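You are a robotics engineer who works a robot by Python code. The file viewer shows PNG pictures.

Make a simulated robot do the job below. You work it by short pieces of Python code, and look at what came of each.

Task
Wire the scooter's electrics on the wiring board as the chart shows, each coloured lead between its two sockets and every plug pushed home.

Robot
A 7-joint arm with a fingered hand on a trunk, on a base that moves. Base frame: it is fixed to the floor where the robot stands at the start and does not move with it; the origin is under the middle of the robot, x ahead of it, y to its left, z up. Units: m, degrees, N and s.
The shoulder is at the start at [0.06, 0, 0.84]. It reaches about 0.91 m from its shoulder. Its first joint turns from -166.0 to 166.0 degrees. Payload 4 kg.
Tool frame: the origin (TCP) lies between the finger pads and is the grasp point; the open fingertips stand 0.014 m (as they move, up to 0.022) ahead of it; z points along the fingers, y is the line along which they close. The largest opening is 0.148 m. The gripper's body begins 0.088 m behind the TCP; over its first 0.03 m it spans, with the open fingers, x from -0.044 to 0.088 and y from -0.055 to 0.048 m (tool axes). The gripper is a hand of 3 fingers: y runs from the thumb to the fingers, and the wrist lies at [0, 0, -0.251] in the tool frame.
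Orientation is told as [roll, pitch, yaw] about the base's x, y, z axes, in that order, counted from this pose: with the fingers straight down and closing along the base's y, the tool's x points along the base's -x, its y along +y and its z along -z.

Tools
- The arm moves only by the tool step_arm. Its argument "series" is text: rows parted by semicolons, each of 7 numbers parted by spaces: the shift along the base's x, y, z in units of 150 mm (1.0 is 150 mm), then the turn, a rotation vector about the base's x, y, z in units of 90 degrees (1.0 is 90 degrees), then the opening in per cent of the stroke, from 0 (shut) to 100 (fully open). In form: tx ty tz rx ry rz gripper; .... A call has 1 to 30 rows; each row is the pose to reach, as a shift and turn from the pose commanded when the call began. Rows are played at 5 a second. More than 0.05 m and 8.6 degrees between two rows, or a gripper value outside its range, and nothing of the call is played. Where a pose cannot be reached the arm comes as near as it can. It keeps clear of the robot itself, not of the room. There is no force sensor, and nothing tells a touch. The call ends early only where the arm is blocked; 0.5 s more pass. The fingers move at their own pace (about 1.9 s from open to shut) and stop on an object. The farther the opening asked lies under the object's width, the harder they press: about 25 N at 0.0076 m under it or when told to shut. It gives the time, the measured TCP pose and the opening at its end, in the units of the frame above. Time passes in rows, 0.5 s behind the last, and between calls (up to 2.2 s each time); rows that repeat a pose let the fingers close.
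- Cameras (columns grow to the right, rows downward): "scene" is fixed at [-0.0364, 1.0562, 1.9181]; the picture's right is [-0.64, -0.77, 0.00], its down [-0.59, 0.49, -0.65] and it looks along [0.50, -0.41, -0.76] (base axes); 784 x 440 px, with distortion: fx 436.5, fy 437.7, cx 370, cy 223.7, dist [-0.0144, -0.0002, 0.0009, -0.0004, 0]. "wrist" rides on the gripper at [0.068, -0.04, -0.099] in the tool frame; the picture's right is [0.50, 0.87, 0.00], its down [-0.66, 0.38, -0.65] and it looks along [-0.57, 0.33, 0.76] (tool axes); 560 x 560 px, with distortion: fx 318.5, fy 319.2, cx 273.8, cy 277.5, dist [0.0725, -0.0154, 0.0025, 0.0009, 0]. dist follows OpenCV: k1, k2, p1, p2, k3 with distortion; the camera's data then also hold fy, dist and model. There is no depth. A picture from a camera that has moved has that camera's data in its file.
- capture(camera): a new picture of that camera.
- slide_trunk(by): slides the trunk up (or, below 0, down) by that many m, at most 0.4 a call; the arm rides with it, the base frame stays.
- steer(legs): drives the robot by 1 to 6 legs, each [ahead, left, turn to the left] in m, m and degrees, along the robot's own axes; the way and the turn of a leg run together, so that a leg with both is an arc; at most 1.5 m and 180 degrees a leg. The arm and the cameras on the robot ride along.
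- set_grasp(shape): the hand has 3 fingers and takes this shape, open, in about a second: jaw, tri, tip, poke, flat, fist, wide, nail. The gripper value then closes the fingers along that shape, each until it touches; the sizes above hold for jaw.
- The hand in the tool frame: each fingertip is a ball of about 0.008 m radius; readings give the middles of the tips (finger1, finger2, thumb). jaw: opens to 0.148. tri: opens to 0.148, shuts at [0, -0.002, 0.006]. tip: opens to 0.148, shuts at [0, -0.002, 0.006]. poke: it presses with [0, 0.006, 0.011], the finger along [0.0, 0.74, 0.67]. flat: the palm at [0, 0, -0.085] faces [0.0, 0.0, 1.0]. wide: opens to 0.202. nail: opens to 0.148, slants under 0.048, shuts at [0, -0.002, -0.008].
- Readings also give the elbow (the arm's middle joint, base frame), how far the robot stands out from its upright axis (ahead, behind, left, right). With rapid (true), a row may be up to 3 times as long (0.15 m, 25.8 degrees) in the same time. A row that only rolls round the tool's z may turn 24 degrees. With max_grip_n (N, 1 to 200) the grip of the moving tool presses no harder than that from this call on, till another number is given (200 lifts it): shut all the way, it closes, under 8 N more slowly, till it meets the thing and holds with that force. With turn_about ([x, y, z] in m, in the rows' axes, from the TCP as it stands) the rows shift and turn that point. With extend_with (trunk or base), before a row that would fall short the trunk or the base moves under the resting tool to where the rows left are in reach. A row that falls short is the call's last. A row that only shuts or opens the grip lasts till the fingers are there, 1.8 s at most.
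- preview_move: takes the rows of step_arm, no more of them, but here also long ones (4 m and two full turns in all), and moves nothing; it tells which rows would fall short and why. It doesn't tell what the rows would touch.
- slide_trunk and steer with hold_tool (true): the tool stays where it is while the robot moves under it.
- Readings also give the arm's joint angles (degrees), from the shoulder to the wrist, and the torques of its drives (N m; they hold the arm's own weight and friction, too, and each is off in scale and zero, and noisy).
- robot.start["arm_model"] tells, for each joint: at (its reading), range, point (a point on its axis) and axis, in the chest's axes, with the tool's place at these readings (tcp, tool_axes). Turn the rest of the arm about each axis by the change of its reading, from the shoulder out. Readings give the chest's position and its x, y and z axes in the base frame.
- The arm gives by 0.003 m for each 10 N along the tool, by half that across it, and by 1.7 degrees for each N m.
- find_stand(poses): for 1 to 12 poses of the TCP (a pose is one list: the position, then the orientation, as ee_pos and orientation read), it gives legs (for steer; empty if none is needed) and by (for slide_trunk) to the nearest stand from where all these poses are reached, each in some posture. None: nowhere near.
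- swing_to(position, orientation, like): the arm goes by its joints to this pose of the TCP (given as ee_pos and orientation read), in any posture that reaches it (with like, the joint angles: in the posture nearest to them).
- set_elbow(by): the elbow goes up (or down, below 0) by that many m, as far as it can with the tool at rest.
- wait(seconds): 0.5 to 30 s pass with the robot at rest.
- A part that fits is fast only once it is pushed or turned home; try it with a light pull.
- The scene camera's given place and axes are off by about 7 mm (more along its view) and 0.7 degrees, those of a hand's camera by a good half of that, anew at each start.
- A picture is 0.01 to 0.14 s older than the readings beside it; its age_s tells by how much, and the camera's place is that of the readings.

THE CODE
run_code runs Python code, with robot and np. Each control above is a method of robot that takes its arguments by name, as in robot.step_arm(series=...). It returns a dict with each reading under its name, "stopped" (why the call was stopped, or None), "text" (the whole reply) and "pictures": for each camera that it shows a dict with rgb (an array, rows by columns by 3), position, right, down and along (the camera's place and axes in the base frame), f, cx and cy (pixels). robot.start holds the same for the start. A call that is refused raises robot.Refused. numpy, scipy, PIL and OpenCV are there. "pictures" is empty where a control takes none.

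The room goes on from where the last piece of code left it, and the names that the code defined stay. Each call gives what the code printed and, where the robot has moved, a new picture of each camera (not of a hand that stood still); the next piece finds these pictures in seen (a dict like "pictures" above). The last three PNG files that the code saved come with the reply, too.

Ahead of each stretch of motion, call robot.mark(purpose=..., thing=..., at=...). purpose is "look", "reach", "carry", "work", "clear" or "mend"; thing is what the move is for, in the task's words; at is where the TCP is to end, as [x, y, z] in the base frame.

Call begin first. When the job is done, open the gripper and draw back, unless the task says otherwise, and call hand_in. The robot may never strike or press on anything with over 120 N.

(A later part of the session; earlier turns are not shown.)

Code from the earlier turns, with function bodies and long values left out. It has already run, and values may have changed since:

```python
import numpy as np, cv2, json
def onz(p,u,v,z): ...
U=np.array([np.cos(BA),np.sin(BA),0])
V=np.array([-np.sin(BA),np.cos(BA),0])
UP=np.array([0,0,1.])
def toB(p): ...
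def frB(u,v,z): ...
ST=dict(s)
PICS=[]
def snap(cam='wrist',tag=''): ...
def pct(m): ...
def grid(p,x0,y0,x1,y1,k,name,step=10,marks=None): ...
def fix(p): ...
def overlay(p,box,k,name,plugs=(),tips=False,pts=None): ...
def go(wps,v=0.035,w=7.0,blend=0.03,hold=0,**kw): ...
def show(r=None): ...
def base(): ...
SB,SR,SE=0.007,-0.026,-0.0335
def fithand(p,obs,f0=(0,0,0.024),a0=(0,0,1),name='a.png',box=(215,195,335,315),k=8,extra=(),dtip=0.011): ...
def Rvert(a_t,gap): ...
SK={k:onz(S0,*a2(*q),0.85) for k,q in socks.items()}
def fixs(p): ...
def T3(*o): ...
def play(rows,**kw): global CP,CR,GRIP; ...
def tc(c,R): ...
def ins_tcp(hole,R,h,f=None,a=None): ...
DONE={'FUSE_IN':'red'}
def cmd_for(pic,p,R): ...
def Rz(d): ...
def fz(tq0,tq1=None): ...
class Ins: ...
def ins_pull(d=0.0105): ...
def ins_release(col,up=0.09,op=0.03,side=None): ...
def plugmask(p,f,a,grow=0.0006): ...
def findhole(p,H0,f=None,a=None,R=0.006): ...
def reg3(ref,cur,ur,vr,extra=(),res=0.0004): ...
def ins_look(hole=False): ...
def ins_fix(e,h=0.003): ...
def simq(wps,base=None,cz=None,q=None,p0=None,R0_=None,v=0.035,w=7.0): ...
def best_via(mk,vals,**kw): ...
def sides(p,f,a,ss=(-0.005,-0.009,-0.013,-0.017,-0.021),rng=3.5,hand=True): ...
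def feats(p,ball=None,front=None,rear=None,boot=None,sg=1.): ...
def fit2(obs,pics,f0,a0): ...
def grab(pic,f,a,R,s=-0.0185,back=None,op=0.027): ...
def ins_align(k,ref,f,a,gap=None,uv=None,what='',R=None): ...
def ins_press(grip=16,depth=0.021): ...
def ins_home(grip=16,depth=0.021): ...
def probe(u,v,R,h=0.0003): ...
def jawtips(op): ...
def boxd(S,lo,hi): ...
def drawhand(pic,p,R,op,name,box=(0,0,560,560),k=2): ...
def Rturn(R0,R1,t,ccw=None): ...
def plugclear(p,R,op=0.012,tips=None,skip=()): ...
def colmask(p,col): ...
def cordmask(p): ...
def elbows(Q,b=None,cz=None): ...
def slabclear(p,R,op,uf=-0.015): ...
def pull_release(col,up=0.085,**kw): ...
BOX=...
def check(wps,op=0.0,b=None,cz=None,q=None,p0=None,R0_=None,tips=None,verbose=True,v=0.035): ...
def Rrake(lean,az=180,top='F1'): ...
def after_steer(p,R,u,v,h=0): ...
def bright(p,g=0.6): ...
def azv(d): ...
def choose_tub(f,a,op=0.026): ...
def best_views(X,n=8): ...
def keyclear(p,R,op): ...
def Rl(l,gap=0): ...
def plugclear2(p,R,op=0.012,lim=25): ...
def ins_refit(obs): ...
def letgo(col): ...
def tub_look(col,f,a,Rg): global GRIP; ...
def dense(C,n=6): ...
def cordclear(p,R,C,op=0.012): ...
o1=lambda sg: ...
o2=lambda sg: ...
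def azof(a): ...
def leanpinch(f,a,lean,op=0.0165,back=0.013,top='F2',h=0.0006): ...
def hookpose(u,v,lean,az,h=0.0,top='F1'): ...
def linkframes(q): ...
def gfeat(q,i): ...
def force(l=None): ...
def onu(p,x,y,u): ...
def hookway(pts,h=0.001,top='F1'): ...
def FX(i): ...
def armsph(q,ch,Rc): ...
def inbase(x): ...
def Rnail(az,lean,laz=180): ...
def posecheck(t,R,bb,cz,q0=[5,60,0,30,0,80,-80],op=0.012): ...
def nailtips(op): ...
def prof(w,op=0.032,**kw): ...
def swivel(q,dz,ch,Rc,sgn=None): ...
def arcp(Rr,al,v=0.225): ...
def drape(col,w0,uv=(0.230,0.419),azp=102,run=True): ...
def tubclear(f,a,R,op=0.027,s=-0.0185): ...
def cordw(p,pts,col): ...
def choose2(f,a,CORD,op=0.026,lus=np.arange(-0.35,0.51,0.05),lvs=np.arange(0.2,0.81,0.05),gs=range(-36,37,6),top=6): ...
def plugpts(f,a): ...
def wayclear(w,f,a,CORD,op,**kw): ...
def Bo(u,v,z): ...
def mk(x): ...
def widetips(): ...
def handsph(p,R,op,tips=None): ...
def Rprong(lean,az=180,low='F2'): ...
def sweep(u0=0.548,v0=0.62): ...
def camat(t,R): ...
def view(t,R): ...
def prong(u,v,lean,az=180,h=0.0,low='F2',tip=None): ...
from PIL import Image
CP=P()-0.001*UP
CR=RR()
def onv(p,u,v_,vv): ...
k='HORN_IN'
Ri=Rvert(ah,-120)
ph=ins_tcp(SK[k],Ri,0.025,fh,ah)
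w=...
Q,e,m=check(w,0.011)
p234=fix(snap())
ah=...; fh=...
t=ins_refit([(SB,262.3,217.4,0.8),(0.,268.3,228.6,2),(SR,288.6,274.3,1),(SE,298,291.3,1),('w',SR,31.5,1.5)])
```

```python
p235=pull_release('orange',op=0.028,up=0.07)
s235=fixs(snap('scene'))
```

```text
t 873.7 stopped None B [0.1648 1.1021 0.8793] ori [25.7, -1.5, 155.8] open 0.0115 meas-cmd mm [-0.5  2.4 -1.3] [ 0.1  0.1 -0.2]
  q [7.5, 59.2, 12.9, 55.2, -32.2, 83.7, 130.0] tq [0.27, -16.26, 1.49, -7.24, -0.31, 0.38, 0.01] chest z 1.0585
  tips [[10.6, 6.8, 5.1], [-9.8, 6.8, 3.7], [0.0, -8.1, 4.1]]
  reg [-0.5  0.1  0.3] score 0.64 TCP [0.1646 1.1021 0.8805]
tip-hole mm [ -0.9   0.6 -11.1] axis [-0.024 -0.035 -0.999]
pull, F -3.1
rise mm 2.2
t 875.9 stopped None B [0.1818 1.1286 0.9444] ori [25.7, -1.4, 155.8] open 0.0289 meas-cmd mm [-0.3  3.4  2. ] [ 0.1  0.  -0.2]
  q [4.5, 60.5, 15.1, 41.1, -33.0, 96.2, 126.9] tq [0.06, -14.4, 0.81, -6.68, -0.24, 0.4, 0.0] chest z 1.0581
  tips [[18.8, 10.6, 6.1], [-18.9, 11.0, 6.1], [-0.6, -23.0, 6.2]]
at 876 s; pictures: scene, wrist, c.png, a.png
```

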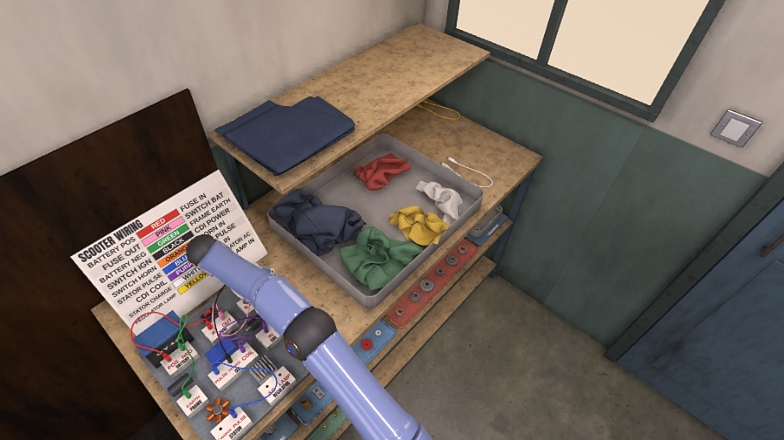

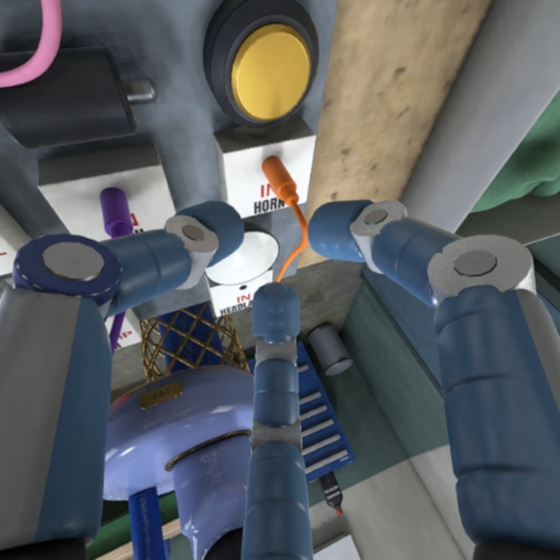

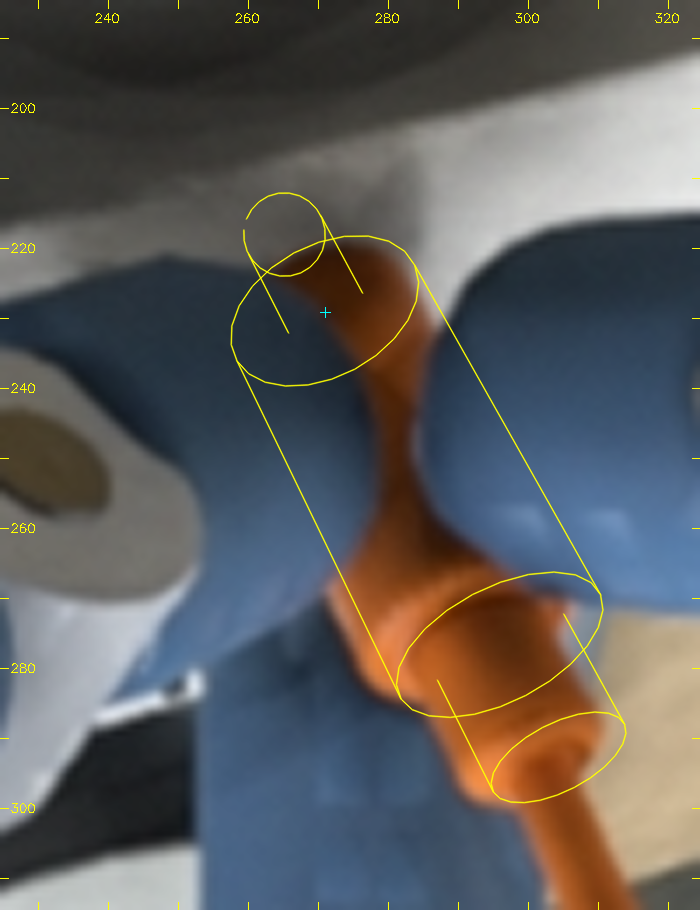

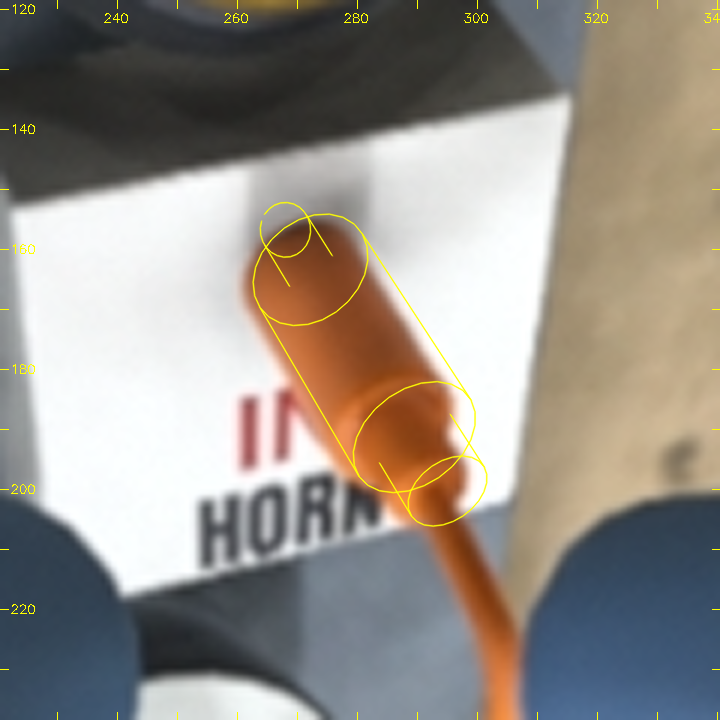

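```python
show();print(base(),DONE, toB(CP))
p236=fix(snap());s236=fixs(snap('scene'))
grid(bright(s236,0.8),270,280,410,410,7,'b.png',step=10)
grid(bright(p236,0.8),200,140,380,380,4,'a.png',step=10)
```

```text
t 875.9 stopped None B [0.1818 1.1286 0.9444] ori [25.7, -1.4, 155.8] open 0.0289 meas-cmd mm [-0.3  3.4  2. ] [ 0.1  0.  -0.2]
  q [4.5, 60.5, 15.1, 41.1, -33.0, 96.2, 126.9] tq [0.06, -14.4, 0.81, -6.68, -0.24, 0.4, 0.0] chest z 1.0581
  tips [[18.8, 10.6, 6.1], [-18.9, 11.0, 6.1], [-0.6, -23.0, 6.2]]
[-0.4518  1.211   0.4   ] {'FUSE_IN': 'red', 'BAT_POS': 'red', 'EARTH': 'green', 'BAT_NEG': 'green', 'CDI_PULSE': 'blue', 'ST_PULSE': 'blue', 'SW_BAT': 'pink', 'FUSE_OUT': 'pink', 'CDI_POWER': 'black', 'SW_IGN': 'black', 'CDI_COIL': 'purple', 'COIL_IN': 'purple', 'HORN_IN': 'orange'} [0.1817 1.1251 0.9424]
at 876 s; pictures: b.png, a.png
```

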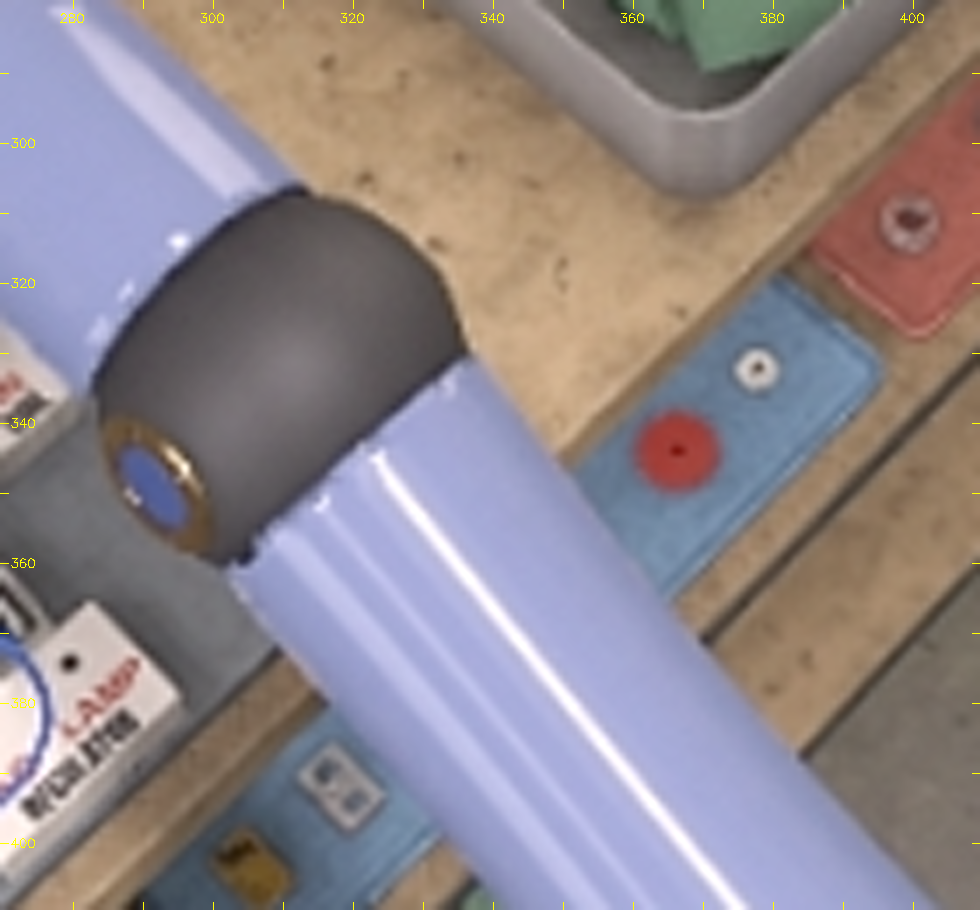

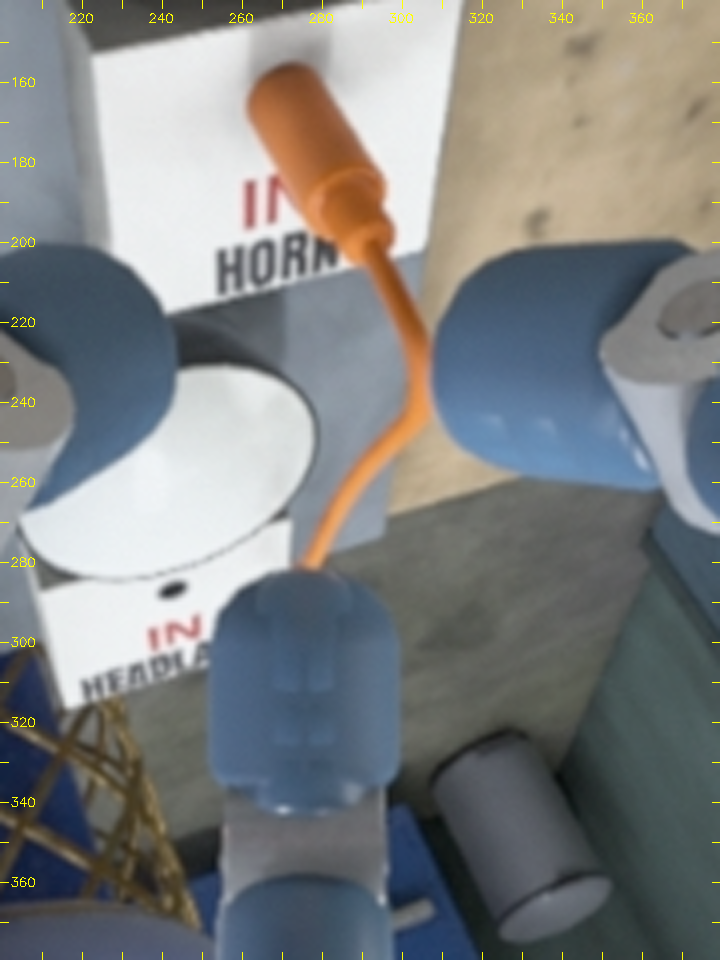

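```python
for px in [(277,281),(283,265),(292,252)]:
    print([toB(onz(p236,*px,z)).round(3).tolist() for z in (0.835,0.86,0.89)])
Rg=Rl(29)
for lean1,g1,lean2,g2 in [(0,-70,18,-30),(8,-60,20,-35),(10,-50,22,-20),(5,-80,20,-45)]:
    w=[(frB(0.14,1.125,0.985),Rturn(CR,Rg,0.15),pct(0.033)),(frB(0.02,1.11,0.99),Rl(lean1,g1),None),(frB(-0.06,1.095,0.92),Rl(lean2,g2),None),(frB(-0.08,1.085,0.82),Rl(28,-8),None),(frB(-0.075,1.08,0.77),Rg,None)]
    Q,e,m=check(w,0.033);print(Q[::4].round(0))
```

```text
[[-0.0, 1.075, 0.835], [0.039, 1.087, 0.86], [0.086, 1.101, 0.89]]
[[0.025, 1.069, 0.835], [0.06, 1.082, 0.86], [0.103, 1.098, 0.89]]
[[0.042, 1.061, 0.835], [0.075, 1.075, 0.86], [0.115, 1.092, 0.89]]
rows 22 ik err 0.0577 q end [ 16.  36. -19. 147. -41. -39.  11.] travel 688 max|q| [ 55.  60.  39. 147.  42.  96. 127.] min q4 41.0 
  clear mm {'bench': (44, 18, 0)}
[[  4.  60.  15.  41. -33.  96. 127.]
 [ 14.  41.  22.  71. -31.  81. 113.]
 [ 35.  23.  32.  98. -19.  64.  82.]
 [ 48.  12.  38. 119. -15.  46.  53.]
 [ 55.   4.  38. 141. -20.  19.  31.]
 [ 14.  26. -18. 147. -39. -30.  17.]]
rows 21 ik err 0.0619 q end [  2.  40. -33. 147. -46. -46.  22.] travel 748 max|q| [ 49.  60.  36. 147.  60.  96. 127.] min q4 41.0 
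  clear mm {'bench': (44, 17, 0)}
[[  4.  60.  15.  41. -33.  96. 127.]
 [ 14.  41.  21.  71. -32.  81. 113.]
 [ 30.  23.  30.  99. -26.  62.  86.]
 [ 45.   8.  36. 124. -20.  40.  54.]
 [ 34.   7.  15. 147. -60.   4.  64.]
 [  1.  37. -33. 147. -46. -43.  24.]]
rows 22 ik err 0.0595 q end [ 40.  35.   6. 147. -26. -31. -10.] travel 631 max|q| [ 57.  60.  38. 147.  33.  96. 127.] min q4 41.0 
  clear mm {'bench': (45, 18, 0)}
[[  4.  60.  15.  41. -33.  96. 127.]
 [ 14.  41.  21.  70. -32.  81. 113.]
 [ 27.  25.  29.  96. -29.  64.  88.]
 [ 44.  12.  37. 115. -19.  48.  52.]
 [ 56.   2.  38. 141. -10.  17.  15.]
 [ 39.  25.   8. 147. -22. -24.  -4.]]
rows 21 ik err 0.0658 q end [  76.   46.   42.  147. -164.   28.  116.] travel 769 max|q| [ 76.  60.  43. 147. 164.  96. 138.] min q4 41.0 
  clear mm {'bench': (44, 17, 0)}
[[   4.   60.   15.   41.  -33.   96.  127.]
 [  15.   39.   22.   73.  -31.   80.  112.]
 [  38.   16.   32.  109.  -17.   56.   80.]
 [  43.    5.   33.  134.  -27.   31.   64.]
 [  43.   10.   24.  147. -121.    7.  125.]
 [  75.   42.   42.  147. -164.   27.  120.]]
at 876 s; pictures: none, as the robot has not moved
```

```python
print(ST['trunk travel left (down, up)'])
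for G in (10,20,30):
    Rg=Rl(29,G);H=Rz(G)@U;c0=frB(-0.02,1.078,0.70)
    print(G,'final',boxd(handsph(c0,Rg,0.033),*BOX['bench']).min().round(4),boxd(handsph(c0+0.03*UP,Rg,0.033),*BOX['bench']).min().round(4))
    for vv in (1.03,1.0):
        w=[(frB(0.14,1.12,0.985),Rturn(CR,Rg,0.12),pct(0.033)),(frB(0.03,1.07,0.985),Rl(6,-62),None),(frB(-0.045,vv+0.01,0.92),Rl(16,-25),None),(frB(-0.07,vv,0.83),Rl(25,G-12),None),(c0-0.055*H+0.07*UP,Rg,None),(c0,Rg,None)]
        Q,e,m=check(w,0.033)
print(Q[::2].round(0))
```

```text
[-0.495, 0.095]
10 final 0.0109 -0.0082
rows 25 ik err 0.0002 q end [ 45.  52.  13. 134. -25. -27. -23.] travel 666 max|q| [ 70.  60.  41. 145.  34.  96. 127.] min q4 41.0 
  clear mm {'bench': (9, 22, 1)}
rows 25 ik err 0.0001 q end [ 47.  52.  15. 134. -22. -26. -27.] travel 672 max|q| [ 77.  60.  41. 144.  33.  96. 127.] min q4 41.0 
  clear mm {'bench': (9, 22, 1)}
20 final 0.0055 -0.0138
rows 26 ik err 0.0001 q end [ 55.  54.  21. 131. -31. -19. -33.] travel 680 max|q| [ 81.  60.  45. 141.  37.  96. 127.] min q4 41.0 
  clear mm {'bench': (2, 23, 1)}
rows 27 ik err 0.0001 q end [ 56.  54.  22. 131. -29. -18. -36.] travel 686 max|q| [ 86.  60.  47. 140.  36.  96. 127.] min q4 41.0 
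  clear mm {'bench': (2, 24, 1)}
30 final 0.0012 -0.0138
rows 27 ik err 0.0001 q end [ 63.  56.  28. 127. -37.  -9. -40.] travel 694 max|q| [ 89.  60.  51. 138.  41.  96. 127.] min q4 41.0 
  clear mm {'bench': (-4, 24, 1)}
rows 28 ik err 0.0 q end [ 63.  57.  28. 127. -36.  -9. -42.] travel 692 max|q| [ 93.  60.  52. 135.  39.  96. 127.] min q4 41.0 
  clear mm {'tubF': (56, 20, 1), 'bench': (-4, 25, 1)}
[[  4.  60.  15.  41. -33.  96. 127.]
 [  8.  53.  17.  53. -33.  91. 122.]
 [ 15.  42.  22.  68. -31.  83. 111.]
 [ 23.  33.  26.  84. -29.  73.  98.]
 [ 34.  25.  30.  96. -25.  63.  81.]
 [ 45.  20.  35. 105. -20.  56.  61.]
 [ 52.  16.  37. 115. -19.  46.  45.]
 [ 61.  13.  38. 124. -19.  34.  27.]
 [ 71.  14.  42. 130. -16.  24.   6.]
 [ 80.  19.  47. 133. -17.  17. -12.]
 [ 88.  28.  51. 134. -22.  13. -26.]
 [ 93.  38.  52. 134. -30.  12. -38.]
 [ 86.  46.  44. 135. -38.   4. -43.]
 [ 70.  53.  32. 131. -38.  -5. -42.]
 [ 63.  57.  28. 127. -36.  -9. -42.]]
at 876 s; pictures: none, as the robot has not moved
```

```python
G=8;Rg=Rl(29,G);H=Rz(G)@U;c0=frB(-0.02,1.075,0.685)
w=[(frB(0.14,1.12,0.985),Rturn(CR,Rg,0.12),pct(0.033)),(frB(0.03,1.07,0.985),Rl(6,-62),None),(frB(-0.045,1.035,0.92),Rl(16,-28),None),(frB(-0.068,1.025,0.83),Rl(24,G-12),None),(c0-0.052*H+0.07*UP-0.006*V,Rg,None)]
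Q,e,m=check(w,0.033)
robot.mark(purpose='reach',thing='orange lead free plug',at=list(map(float,c0)))
go(w,v=0.035,blend=0.025,hold=2);show()
p237=fix(snap());s237=fixs(snap('scene'))
grid(bright(s237,0.8),310,330,390,410,11,'b.png',step=5)
grid(bright(p237,0.8),180,100,400,340,4,'a.png',step=10)
```

```text
rows 22 ik err 0.0001 q end [ 52.  39.  12. 144. -36. -26. -16.] travel 609 max|q| [ 68.  60.  39. 144.  36.  96. 127.] min q4 41.0 
  clear mm {'bench': (37, 18, 0)}
t 880.8 stopped None B [-0.0734  1.065   0.7561] ori [28.7, -0.5, -75.7] open 0.0335 meas-cmd mm [-2.3  3.   1.1] [-0.6  0.2 -0.1]
  q [47.8, 38.8, 9.5, 145.1, -34.3, -27.5, -15.2] tq [0.47, -8.73, 1.55, -0.91, 0.04, -0.55, 0.04] chest z 1.0581
  tips [[21.4, 11.9, 5.5], [-21.2, 11.9, 5.7], [-0.4, -25.1, 5.9]]
at 881 s; pictures: scene, wrist, b.png, a.png
```

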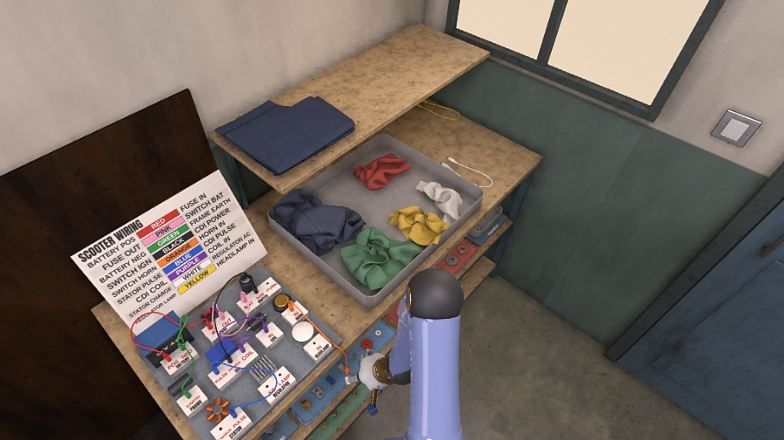

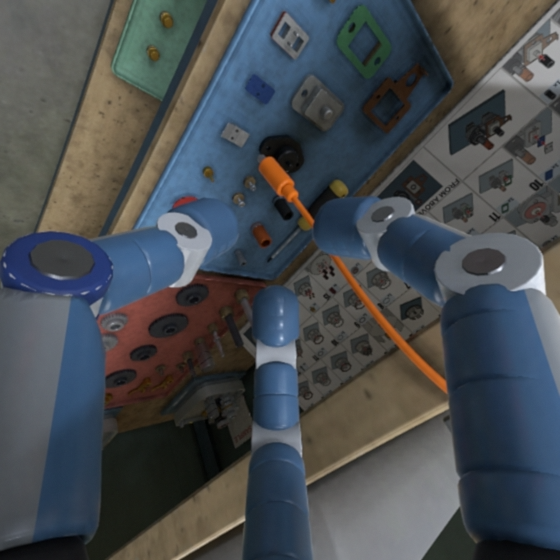

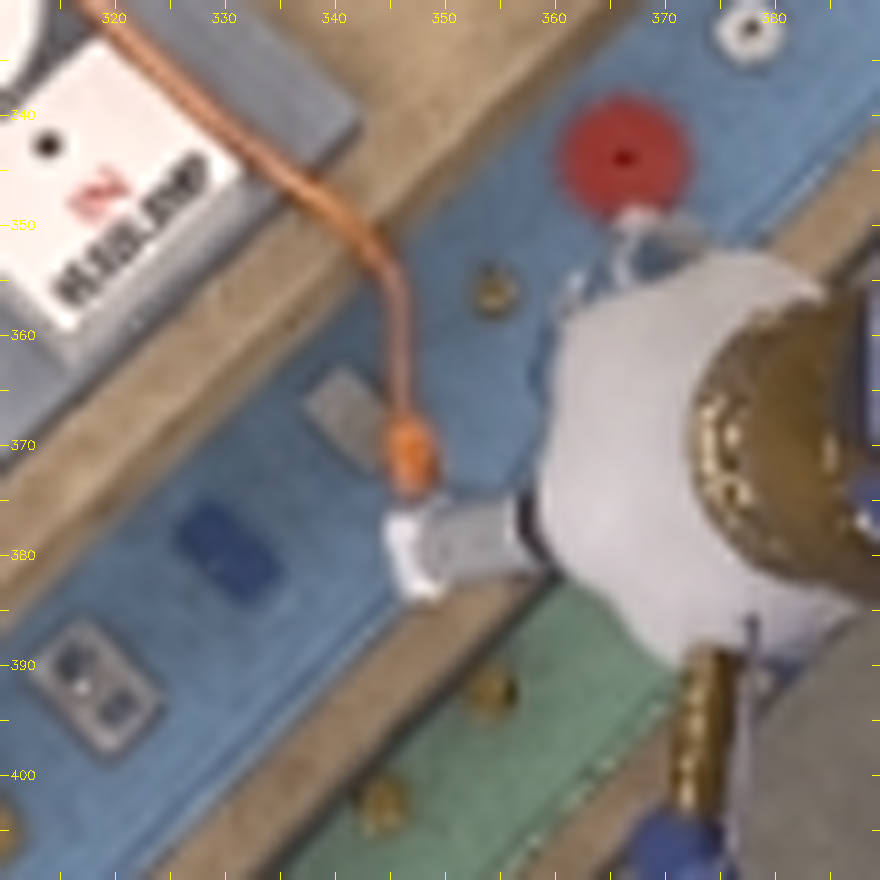

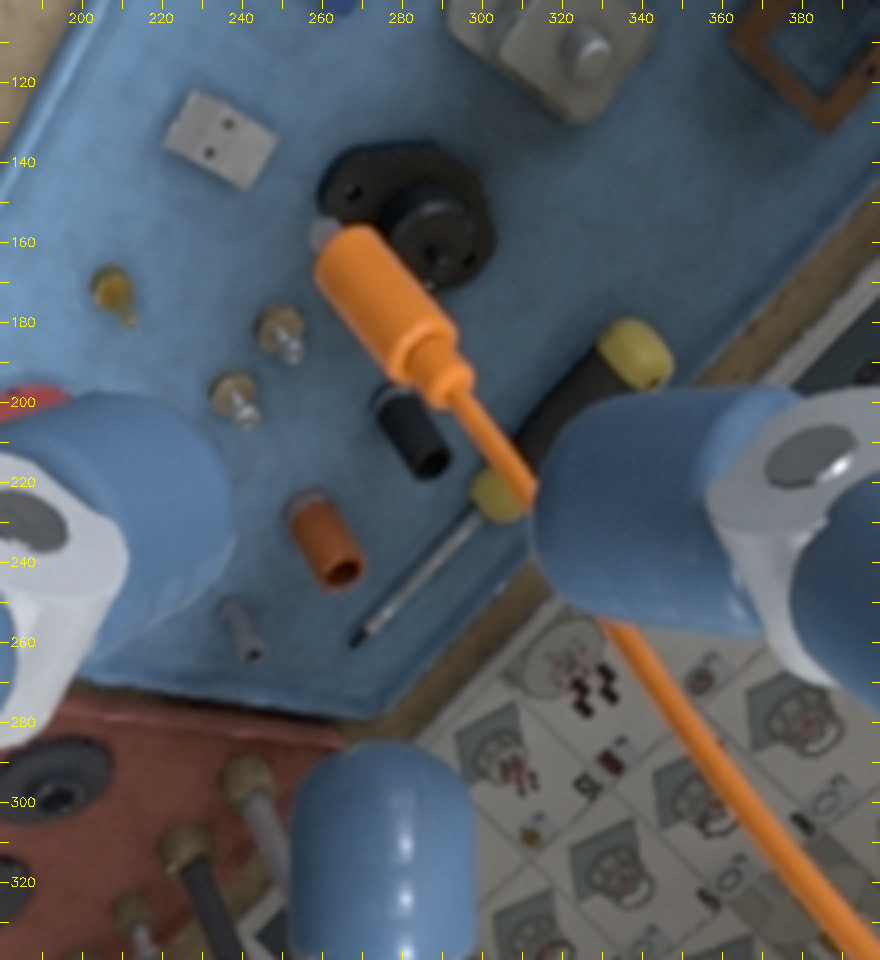

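```python
ob237=feats(p237,ball=(261.3,158),front=(267,164.5),rear=(285.7,187),boot=(292.3,195.3))
os237=feats(s237,front=(347.1,372.4),rear=(346.6,369.6),sg=0.8)
f,a=fit2(ob237+os237,[p237],frB(-0.02,1.075,0.68),-UP)
overlay(bright(p237,0.8),(235,135,325,225),9,'a.png',plugs=[(f,a)])
for G in (0,4,8):
    for l in (29,33):
        R=Rl(l,G);t=tc(f-0.0185*a,R);print(G,l,slabclear(t,R,0.03),np.degrees(np.arccos(a@R[:,2])).round(1))
```

```text
widths [19.8 19.9 20.2 20.1 20.3]
res [-0.   0.6 -0.6 -0.   0.2  1.  -0.3 -0.   1.2  2.   1.   1.9 -1.1 -0.  -1.  -0.2 -1.2 -0.2 -0.8 -0.4 -0.7 -0.3] sd mm [1.5 0.5 1.7] deg [1.6 1. ]
front [-0.0194  1.064   0.6549] axis [-0.0457 -0.0554 -0.9974] grasp pt [-0.0186  1.065   0.6739]
0 29 14.5 31.8
0 33 22.2 35.7
4 29 14.3 32.0
4 33 22.0 35.9
8 29 13.9 32.1
8 33 21.5 36.1
at 881 s; pictures: a.png
```

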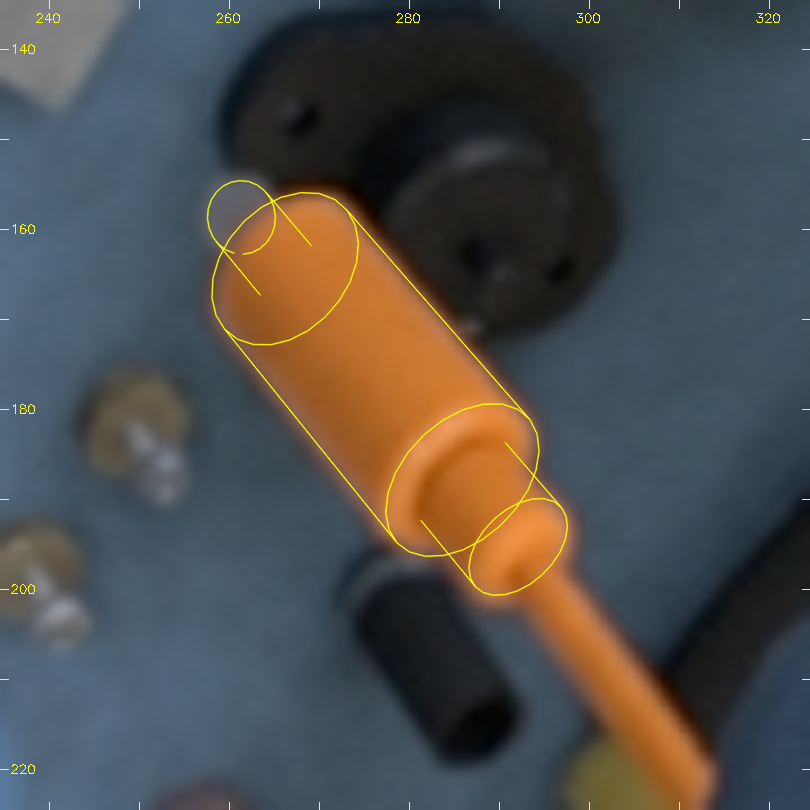

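```python
Rg=Rl(28,6);H=Rz(6)@U;cg=tc(f-0.0185*a,Rg)
pc,Rc=cmd_for(p237,cg-0.024*H+0.03*UP,Rg)
w=[(pc,Rc,None)];check(w,0.033)
go(w,v=0.02,hold=3);show()
p238=fix(snap());s238=fixs(snap('scene'))
overlay(bright(p238,0.8),(225,160,335,270),8,'a.png',plugs=[(f,a)])
```

```text
rows 3 ik err 0.0 q end [ 44.  49.   8. 137. -31. -29. -16.] travel 35 max|q| [ 49.  49.  10. 145.  35.  29.  16.] min q4 137.0 
  clear mm {'bench': (23, 1, 1)}
t 882.5 stopped None B [-0.0459  1.0601  0.7066] ori [28.3, 0.5, -77.6] open 0.0335 meas-cmd mm [-2.2  1.  -1.1] [ 0.1  0.  -0.1]
  q [43.1, 49.2, 7.6, 137.3, -29.2, -29.9, -16.4] tq [0.09, -9.75, 1.28, -0.24, -0.01, -0.73, 0.01] chest z 1.0581
  tips [[21.4, 11.9, 5.5], [-21.2, 11.9, 5.7], [-0.4, -25.1, 5.9]]
at 883 s; pictures: scene, wrist, a.png
```

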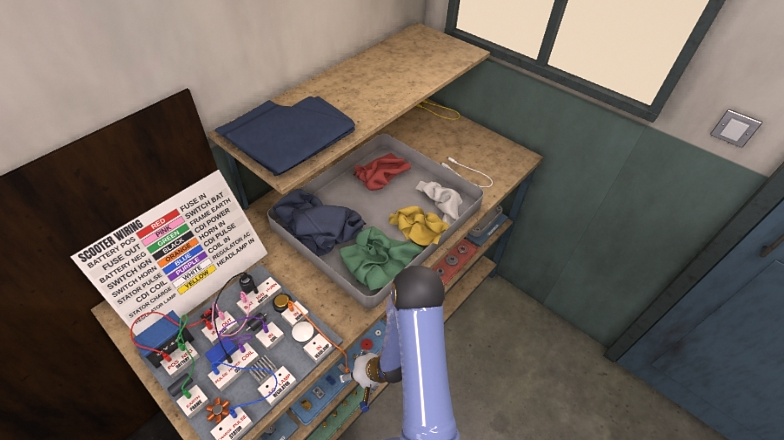

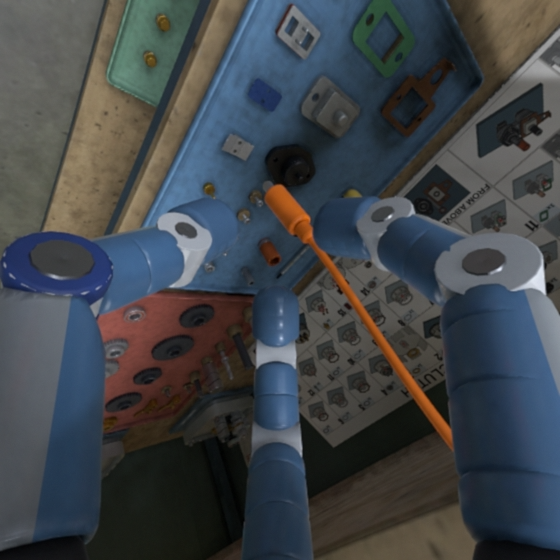

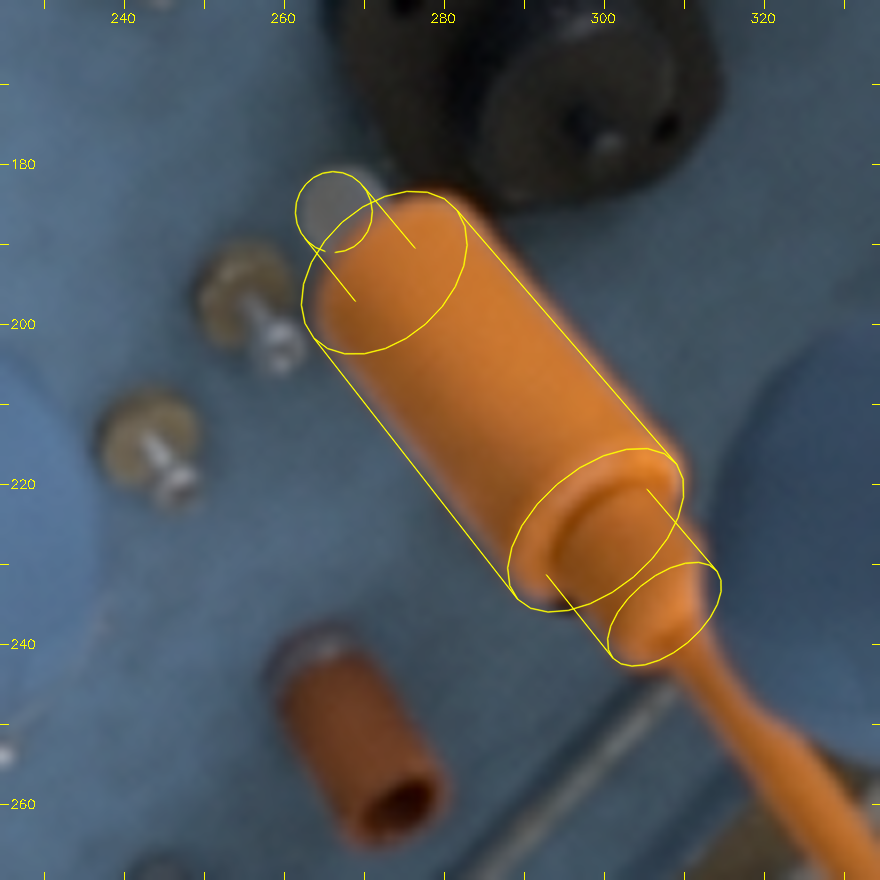

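```python
ob238=feats(p238,ball=(267.6,185.5),front=(274.3,193),rear=(299.6,225),boot=(308.3,236.3))
f,a=fit2(ob238+feats(p237,ball=(261.3,158),front=(267,164.5),rear=(285.7,187),boot=(292.3,195.3),sg=1.5)+feats(s237,front=(347.1,372.4),rear=(346.6,369.6),sg=2),[p238],f,a)
cg=tc(f-0.0185*a,Rg);pc,Rc=cmd_for(p238,cg,Rg)
w=[(pc-0.010*H+0.010*UP,Rc,None),(pc,Rc,None)];check(w,0.033)
CORD=np.array([toB(f-x*a) for x in (0.034,0.08,0.13)]);print(wayclear(w,f,a,CORD,0.033))
go(w,v=0.012,blend=0.005,hold=3);show()
p239=fix(snap());overlay(bright(p239,0.8),(215,195,335,315),7,'a.png',plugs=[(f,a)],tips=True)
print('centre error (tool mm)',((p239['R'].T@(f-0.0185*a-p239['P'])-[0,0,0.006])*1e3).round(1))
```

```text
widths [24.5 24.6 24.9 25.5 25.7]
res [-0.2 -0.1 -0.4  0.2  0.1  0.5 -0.2 -0.4  0.7  0.1  0.  -0.2  0.5  0.4  0.1 -0.2  0.4  0.8  0.3  0.8 -0.3 -0.1  0.   0.   0.2  0.1 -0.3 -0.1] sd mm [1.2 0.4 1.2] deg [1.3 0.8]
front [-0.0191  1.0645  0.655 ] axis [-0.0348 -0.049  -0.9982] grasp pt [-0.0184  1.0654  0.6739]
rows 3 ik err 0.0001 q end [ 40.  55.   7. 131. -27. -29. -16.] travel 21 max|q| [ 43.  55.   8. 137.  30.  30.  17.] min q4 131.0 
  clear mm {'bench': (17, 2, 3)}
[631.2   6.9   4.8]
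t 884.4 stopped None B [-0.0228  1.067   0.6798] ori [27.9, 0.1, -77.5] open 0.0335 meas-cmd mm [-3.7  3.3  0.6] [ 0.1  0.1 -0. ]
  q [38.8, 54.6, 7.1, 131.9, -25.3, -30.0, -16.7] tq [0.41, -10.28, 1.54, -0.45, 0.0, -0.64, -0.02] chest z 1.0581
  tips [[21.4, 11.9, 5.5], [-21.2, 11.9, 5.7], [-0.4, -25.1, 5.9]]
centre error (tool mm) [-1.6  0.6  1.3]
at 884 s; pictures: scene, wrist, a.png
```

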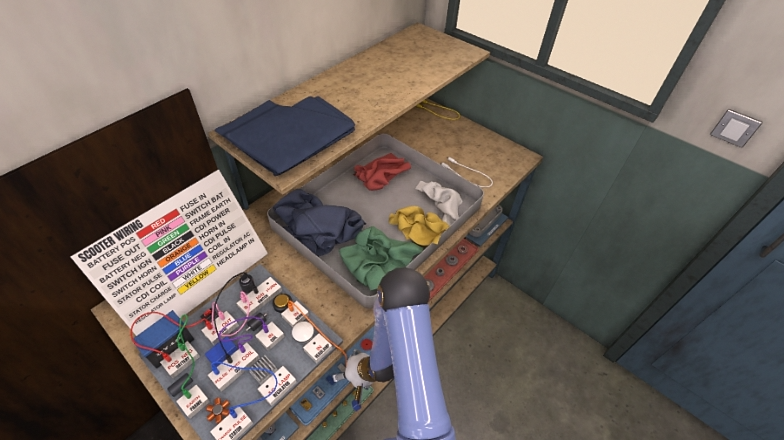

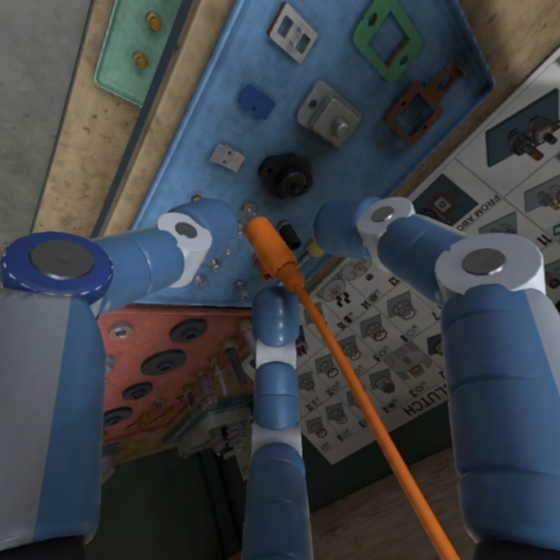

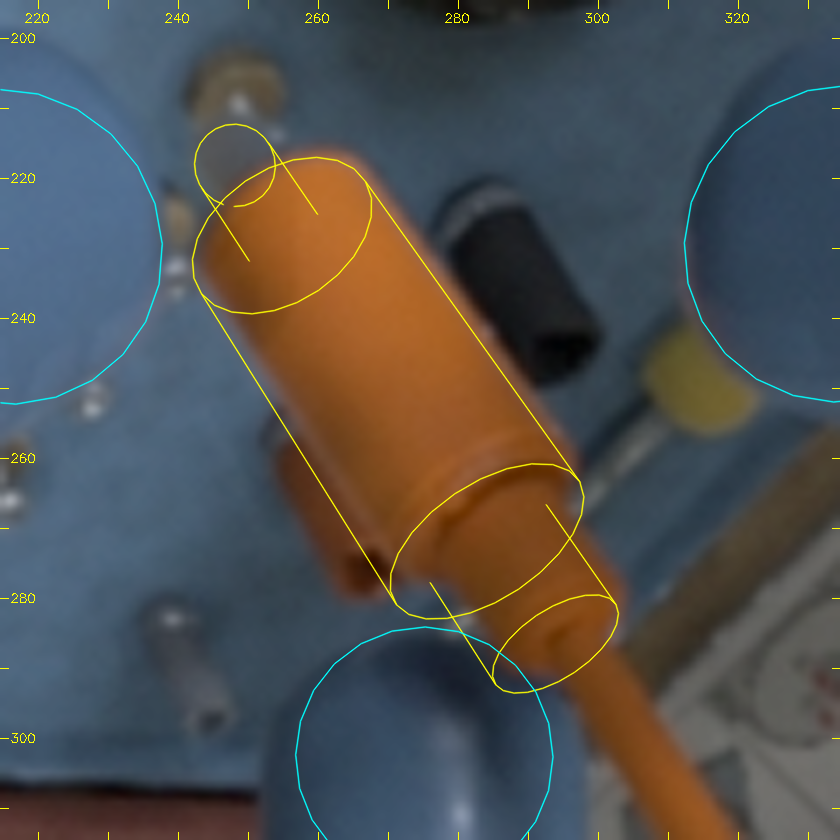

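```python
f,a=fit2(feats(p239,front=(255.3,227),rear=(284,268.5),boot=(294.7,283.5))+feats(p238,ball=(267.6,185.5),front=(274.3,193),rear=(299.6,225),boot=(308.3,236.3),sg=2.5),[p239],f,a)
e=p239['R'].T@(f-0.0185*a-p239['P'])-[0,0,0.006];print((e*1e3).round(1))
d=p239['R']@e;d=d*min(1,0.004/np.linalg.norm(d))
play([(CP+d,CR,pct(0.009))]*2,max_grip_n=7);show()
p240=fix(snap());overlay(bright(p240,0.8),(215,195,335,315),7,'a.png',tips=True)
```

```text
widths [28.2 29.2 30.3 30.9 31.2]
res [ 0.  -0.   0.6  0.8 -0.4 -0.1  0.1 -0.4 -0.1 -0.3  0.2 -0.9  0.1 -1.4 -0.4  0.2 -0.5  0.1] sd mm [1.1 0.6 1. ] deg [1.8 0.9]
front [-0.0193  1.0652  0.6549] axis [-0.0112 -0.0728 -0.9973] grasp pt [-0.0191  1.0666  0.6738]
[-0.4  0.   1.1]
t 885.3 stopped None B [-0.0204  1.065   0.6792] ori [27.9, 0.2, -77.5] open 0.0129 meas-cmd mm [-1.7  1.9  1. ] [ 0.2  0.2 -0. ]
  q [38.9, 54.8, 7.1, 131.4, -25.5, -29.7, -16.7] tq [0.28, -10.36, 1.5, -0.55, 0.01, -0.66, 0.01] chest z 1.0581
  tips [[13.2, 7.0, 5.3], [-14.1, 6.5, 6.3], [-0.4, -13.8, 6.1]]
at 885 s; pictures: scene, wrist, a.png
```

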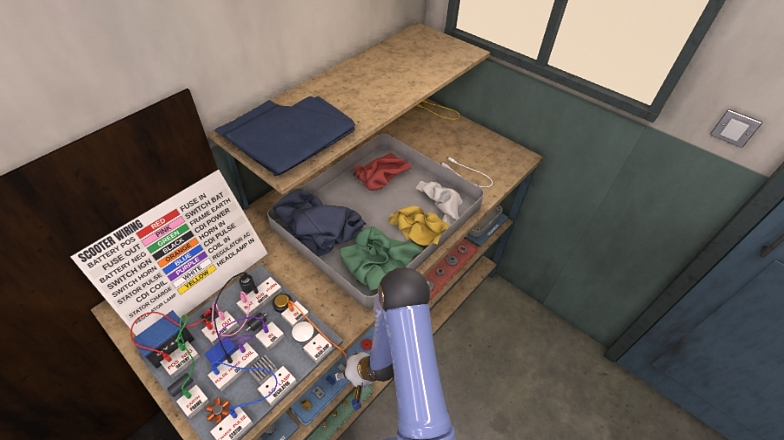

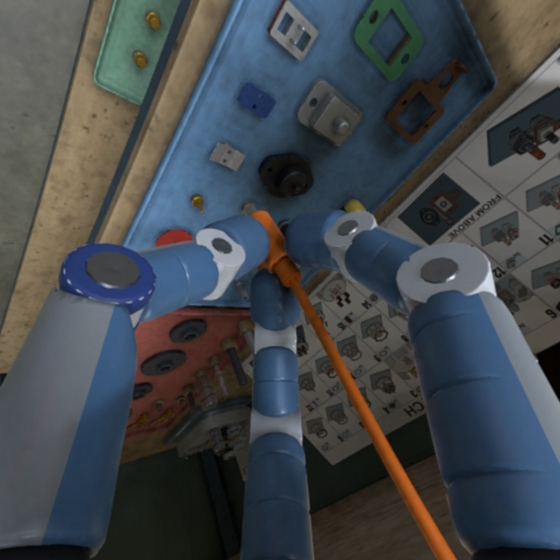

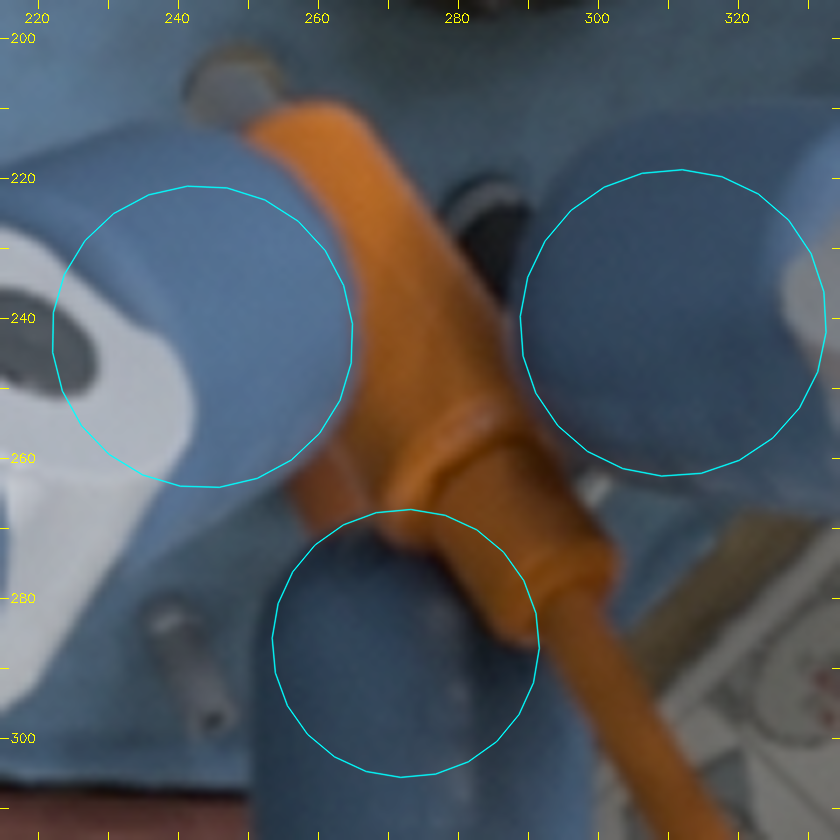

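```python
fh,ah=fithand(p240,[(SB,248.5,210,1.2),(0.,255.5,220.5,1.5),(SR,283,262,1),(SE,293.7,278.3,1),('w',SR,30,1.5)],(0,-0.005,0.024),(0,-0.45,0.9),dtip=0.0135)
print(p240['tips']*1e3)
```

```text
res [-0.1 -0.1 -0.2 -0.2  0.6  1.3 -0.7 -0.9  0.7 -0.4  0.1  0.3  0.6] sd mm [0.5 0.4 0.6] deg [1.3 0.8]
f [-1.  -9.6 27.1] a [-0.027 -0.509  0.861] theta 30.6 tips along [-27.6 -25.7 -16. ] dist [13.8 14.2 14.3]
[[ 13.2   7.    5.3]
 [-14.1   6.5   6.3]
 [ -0.4 -13.8   6.1]]
at 885 s; pictures: a.png
```

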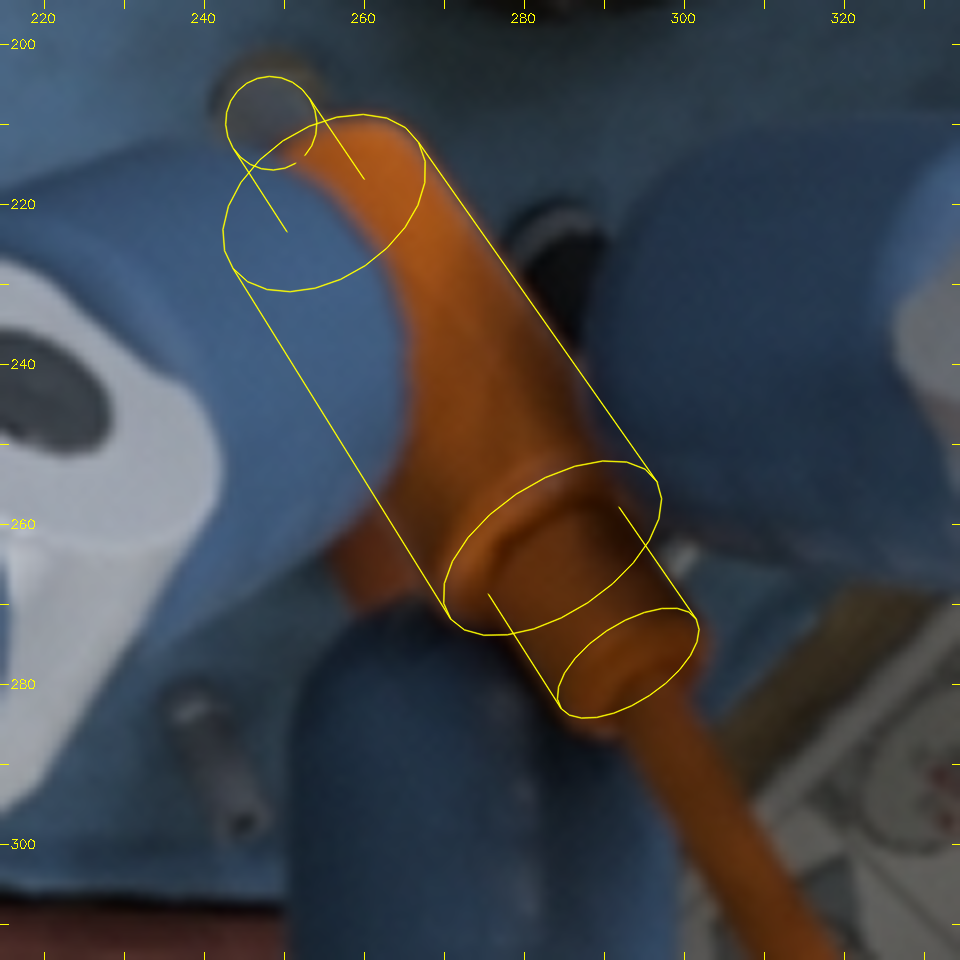

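```python
p241=fix(snap());show();overlay(bright(p241,0.8),(215,195,335,315),7,'a.png',tips=True)
```

```text
t 885.3 stopped None B [-0.0204  1.065   0.6792] ori [27.9, 0.2, -77.5] open 0.0129 meas-cmd mm [-1.7  1.9  1. ] [ 0.2  0.2 -0. ]
  q [38.9, 54.8, 7.1, 131.4, -25.5, -29.7, -16.7] tq [0.28, -10.36, 1.5, -0.55, 0.01, -0.66, 0.01] chest z 1.0581
  tips [[13.2, 7.0, 5.3], [-14.1, 6.5, 6.3], [-0.4, -13.8, 6.1]]
at 886 s; pictures: a.png
```

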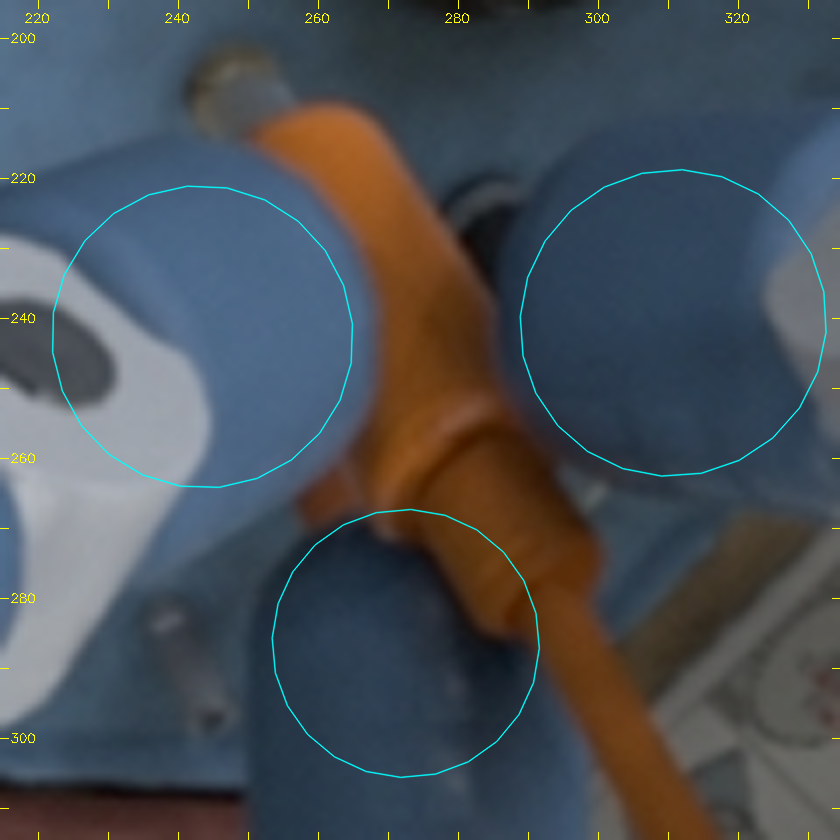

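```python
idx=[i for i,p in enumerate(PICS) if p['cam']=='wrist' and toB(p['P'])[2]<0.76 and np.hypot(*p['tips'][0][:2])<0.018]
print(idx,[toB(PICS[i]['P']).round(3).tolist() for i in idx])
ims=[]
for i in idx[-8:]:
    a_=grid(bright(PICS[i],0.7),235,195,325,305,4,None);cv2.putText(a_,str(i),(150,60),0,0.8,(0,255,255),2);ims.append(a_)
    j=next((j for j in range(i+1,len(PICS)) if PICS[j]['cam']=='wrist' and toB(PICS[j]['P'])[2]>0.88),None)
    a_=grid(bright(PICS[j if j else i],0.7),235,195,325,305,4,None);cv2.putText(a_,str(j),(150,60),0,0.8,(0,255,255),2);ims.append(a_)
n=len(ims)//2
Image.fromarray(np.vstack([np.hstack(ims[0::2]),np.hstack(ims[1::2])])).save('a.png')
```

```text
[41, 192, 276, 351, 397, 398] [[-0.022, 0.259, 0.581], [-0.023, 1.272, 0.69], [-0.015, 1.242, 0.685], [-0.025, 1.178, 0.694], [-0.02, 1.065, 0.679], [-0.02, 1.065, 0.679]]
at 886 s; pictures: none, as the robot has not moved
```

```python
import os
M=np.vstack([np.hstack(ims[2:8:2]+[ims[-2]]),np.hstack(ims[3:8:2]+[ims[-1]])]);print(M.shape,os.getcwd())
Image.fromarray(M).save('cmp.png')
```

```text
(880, 1440, 3) /workdir/runs/start0
at 886 s; pictures: cmp.png
```

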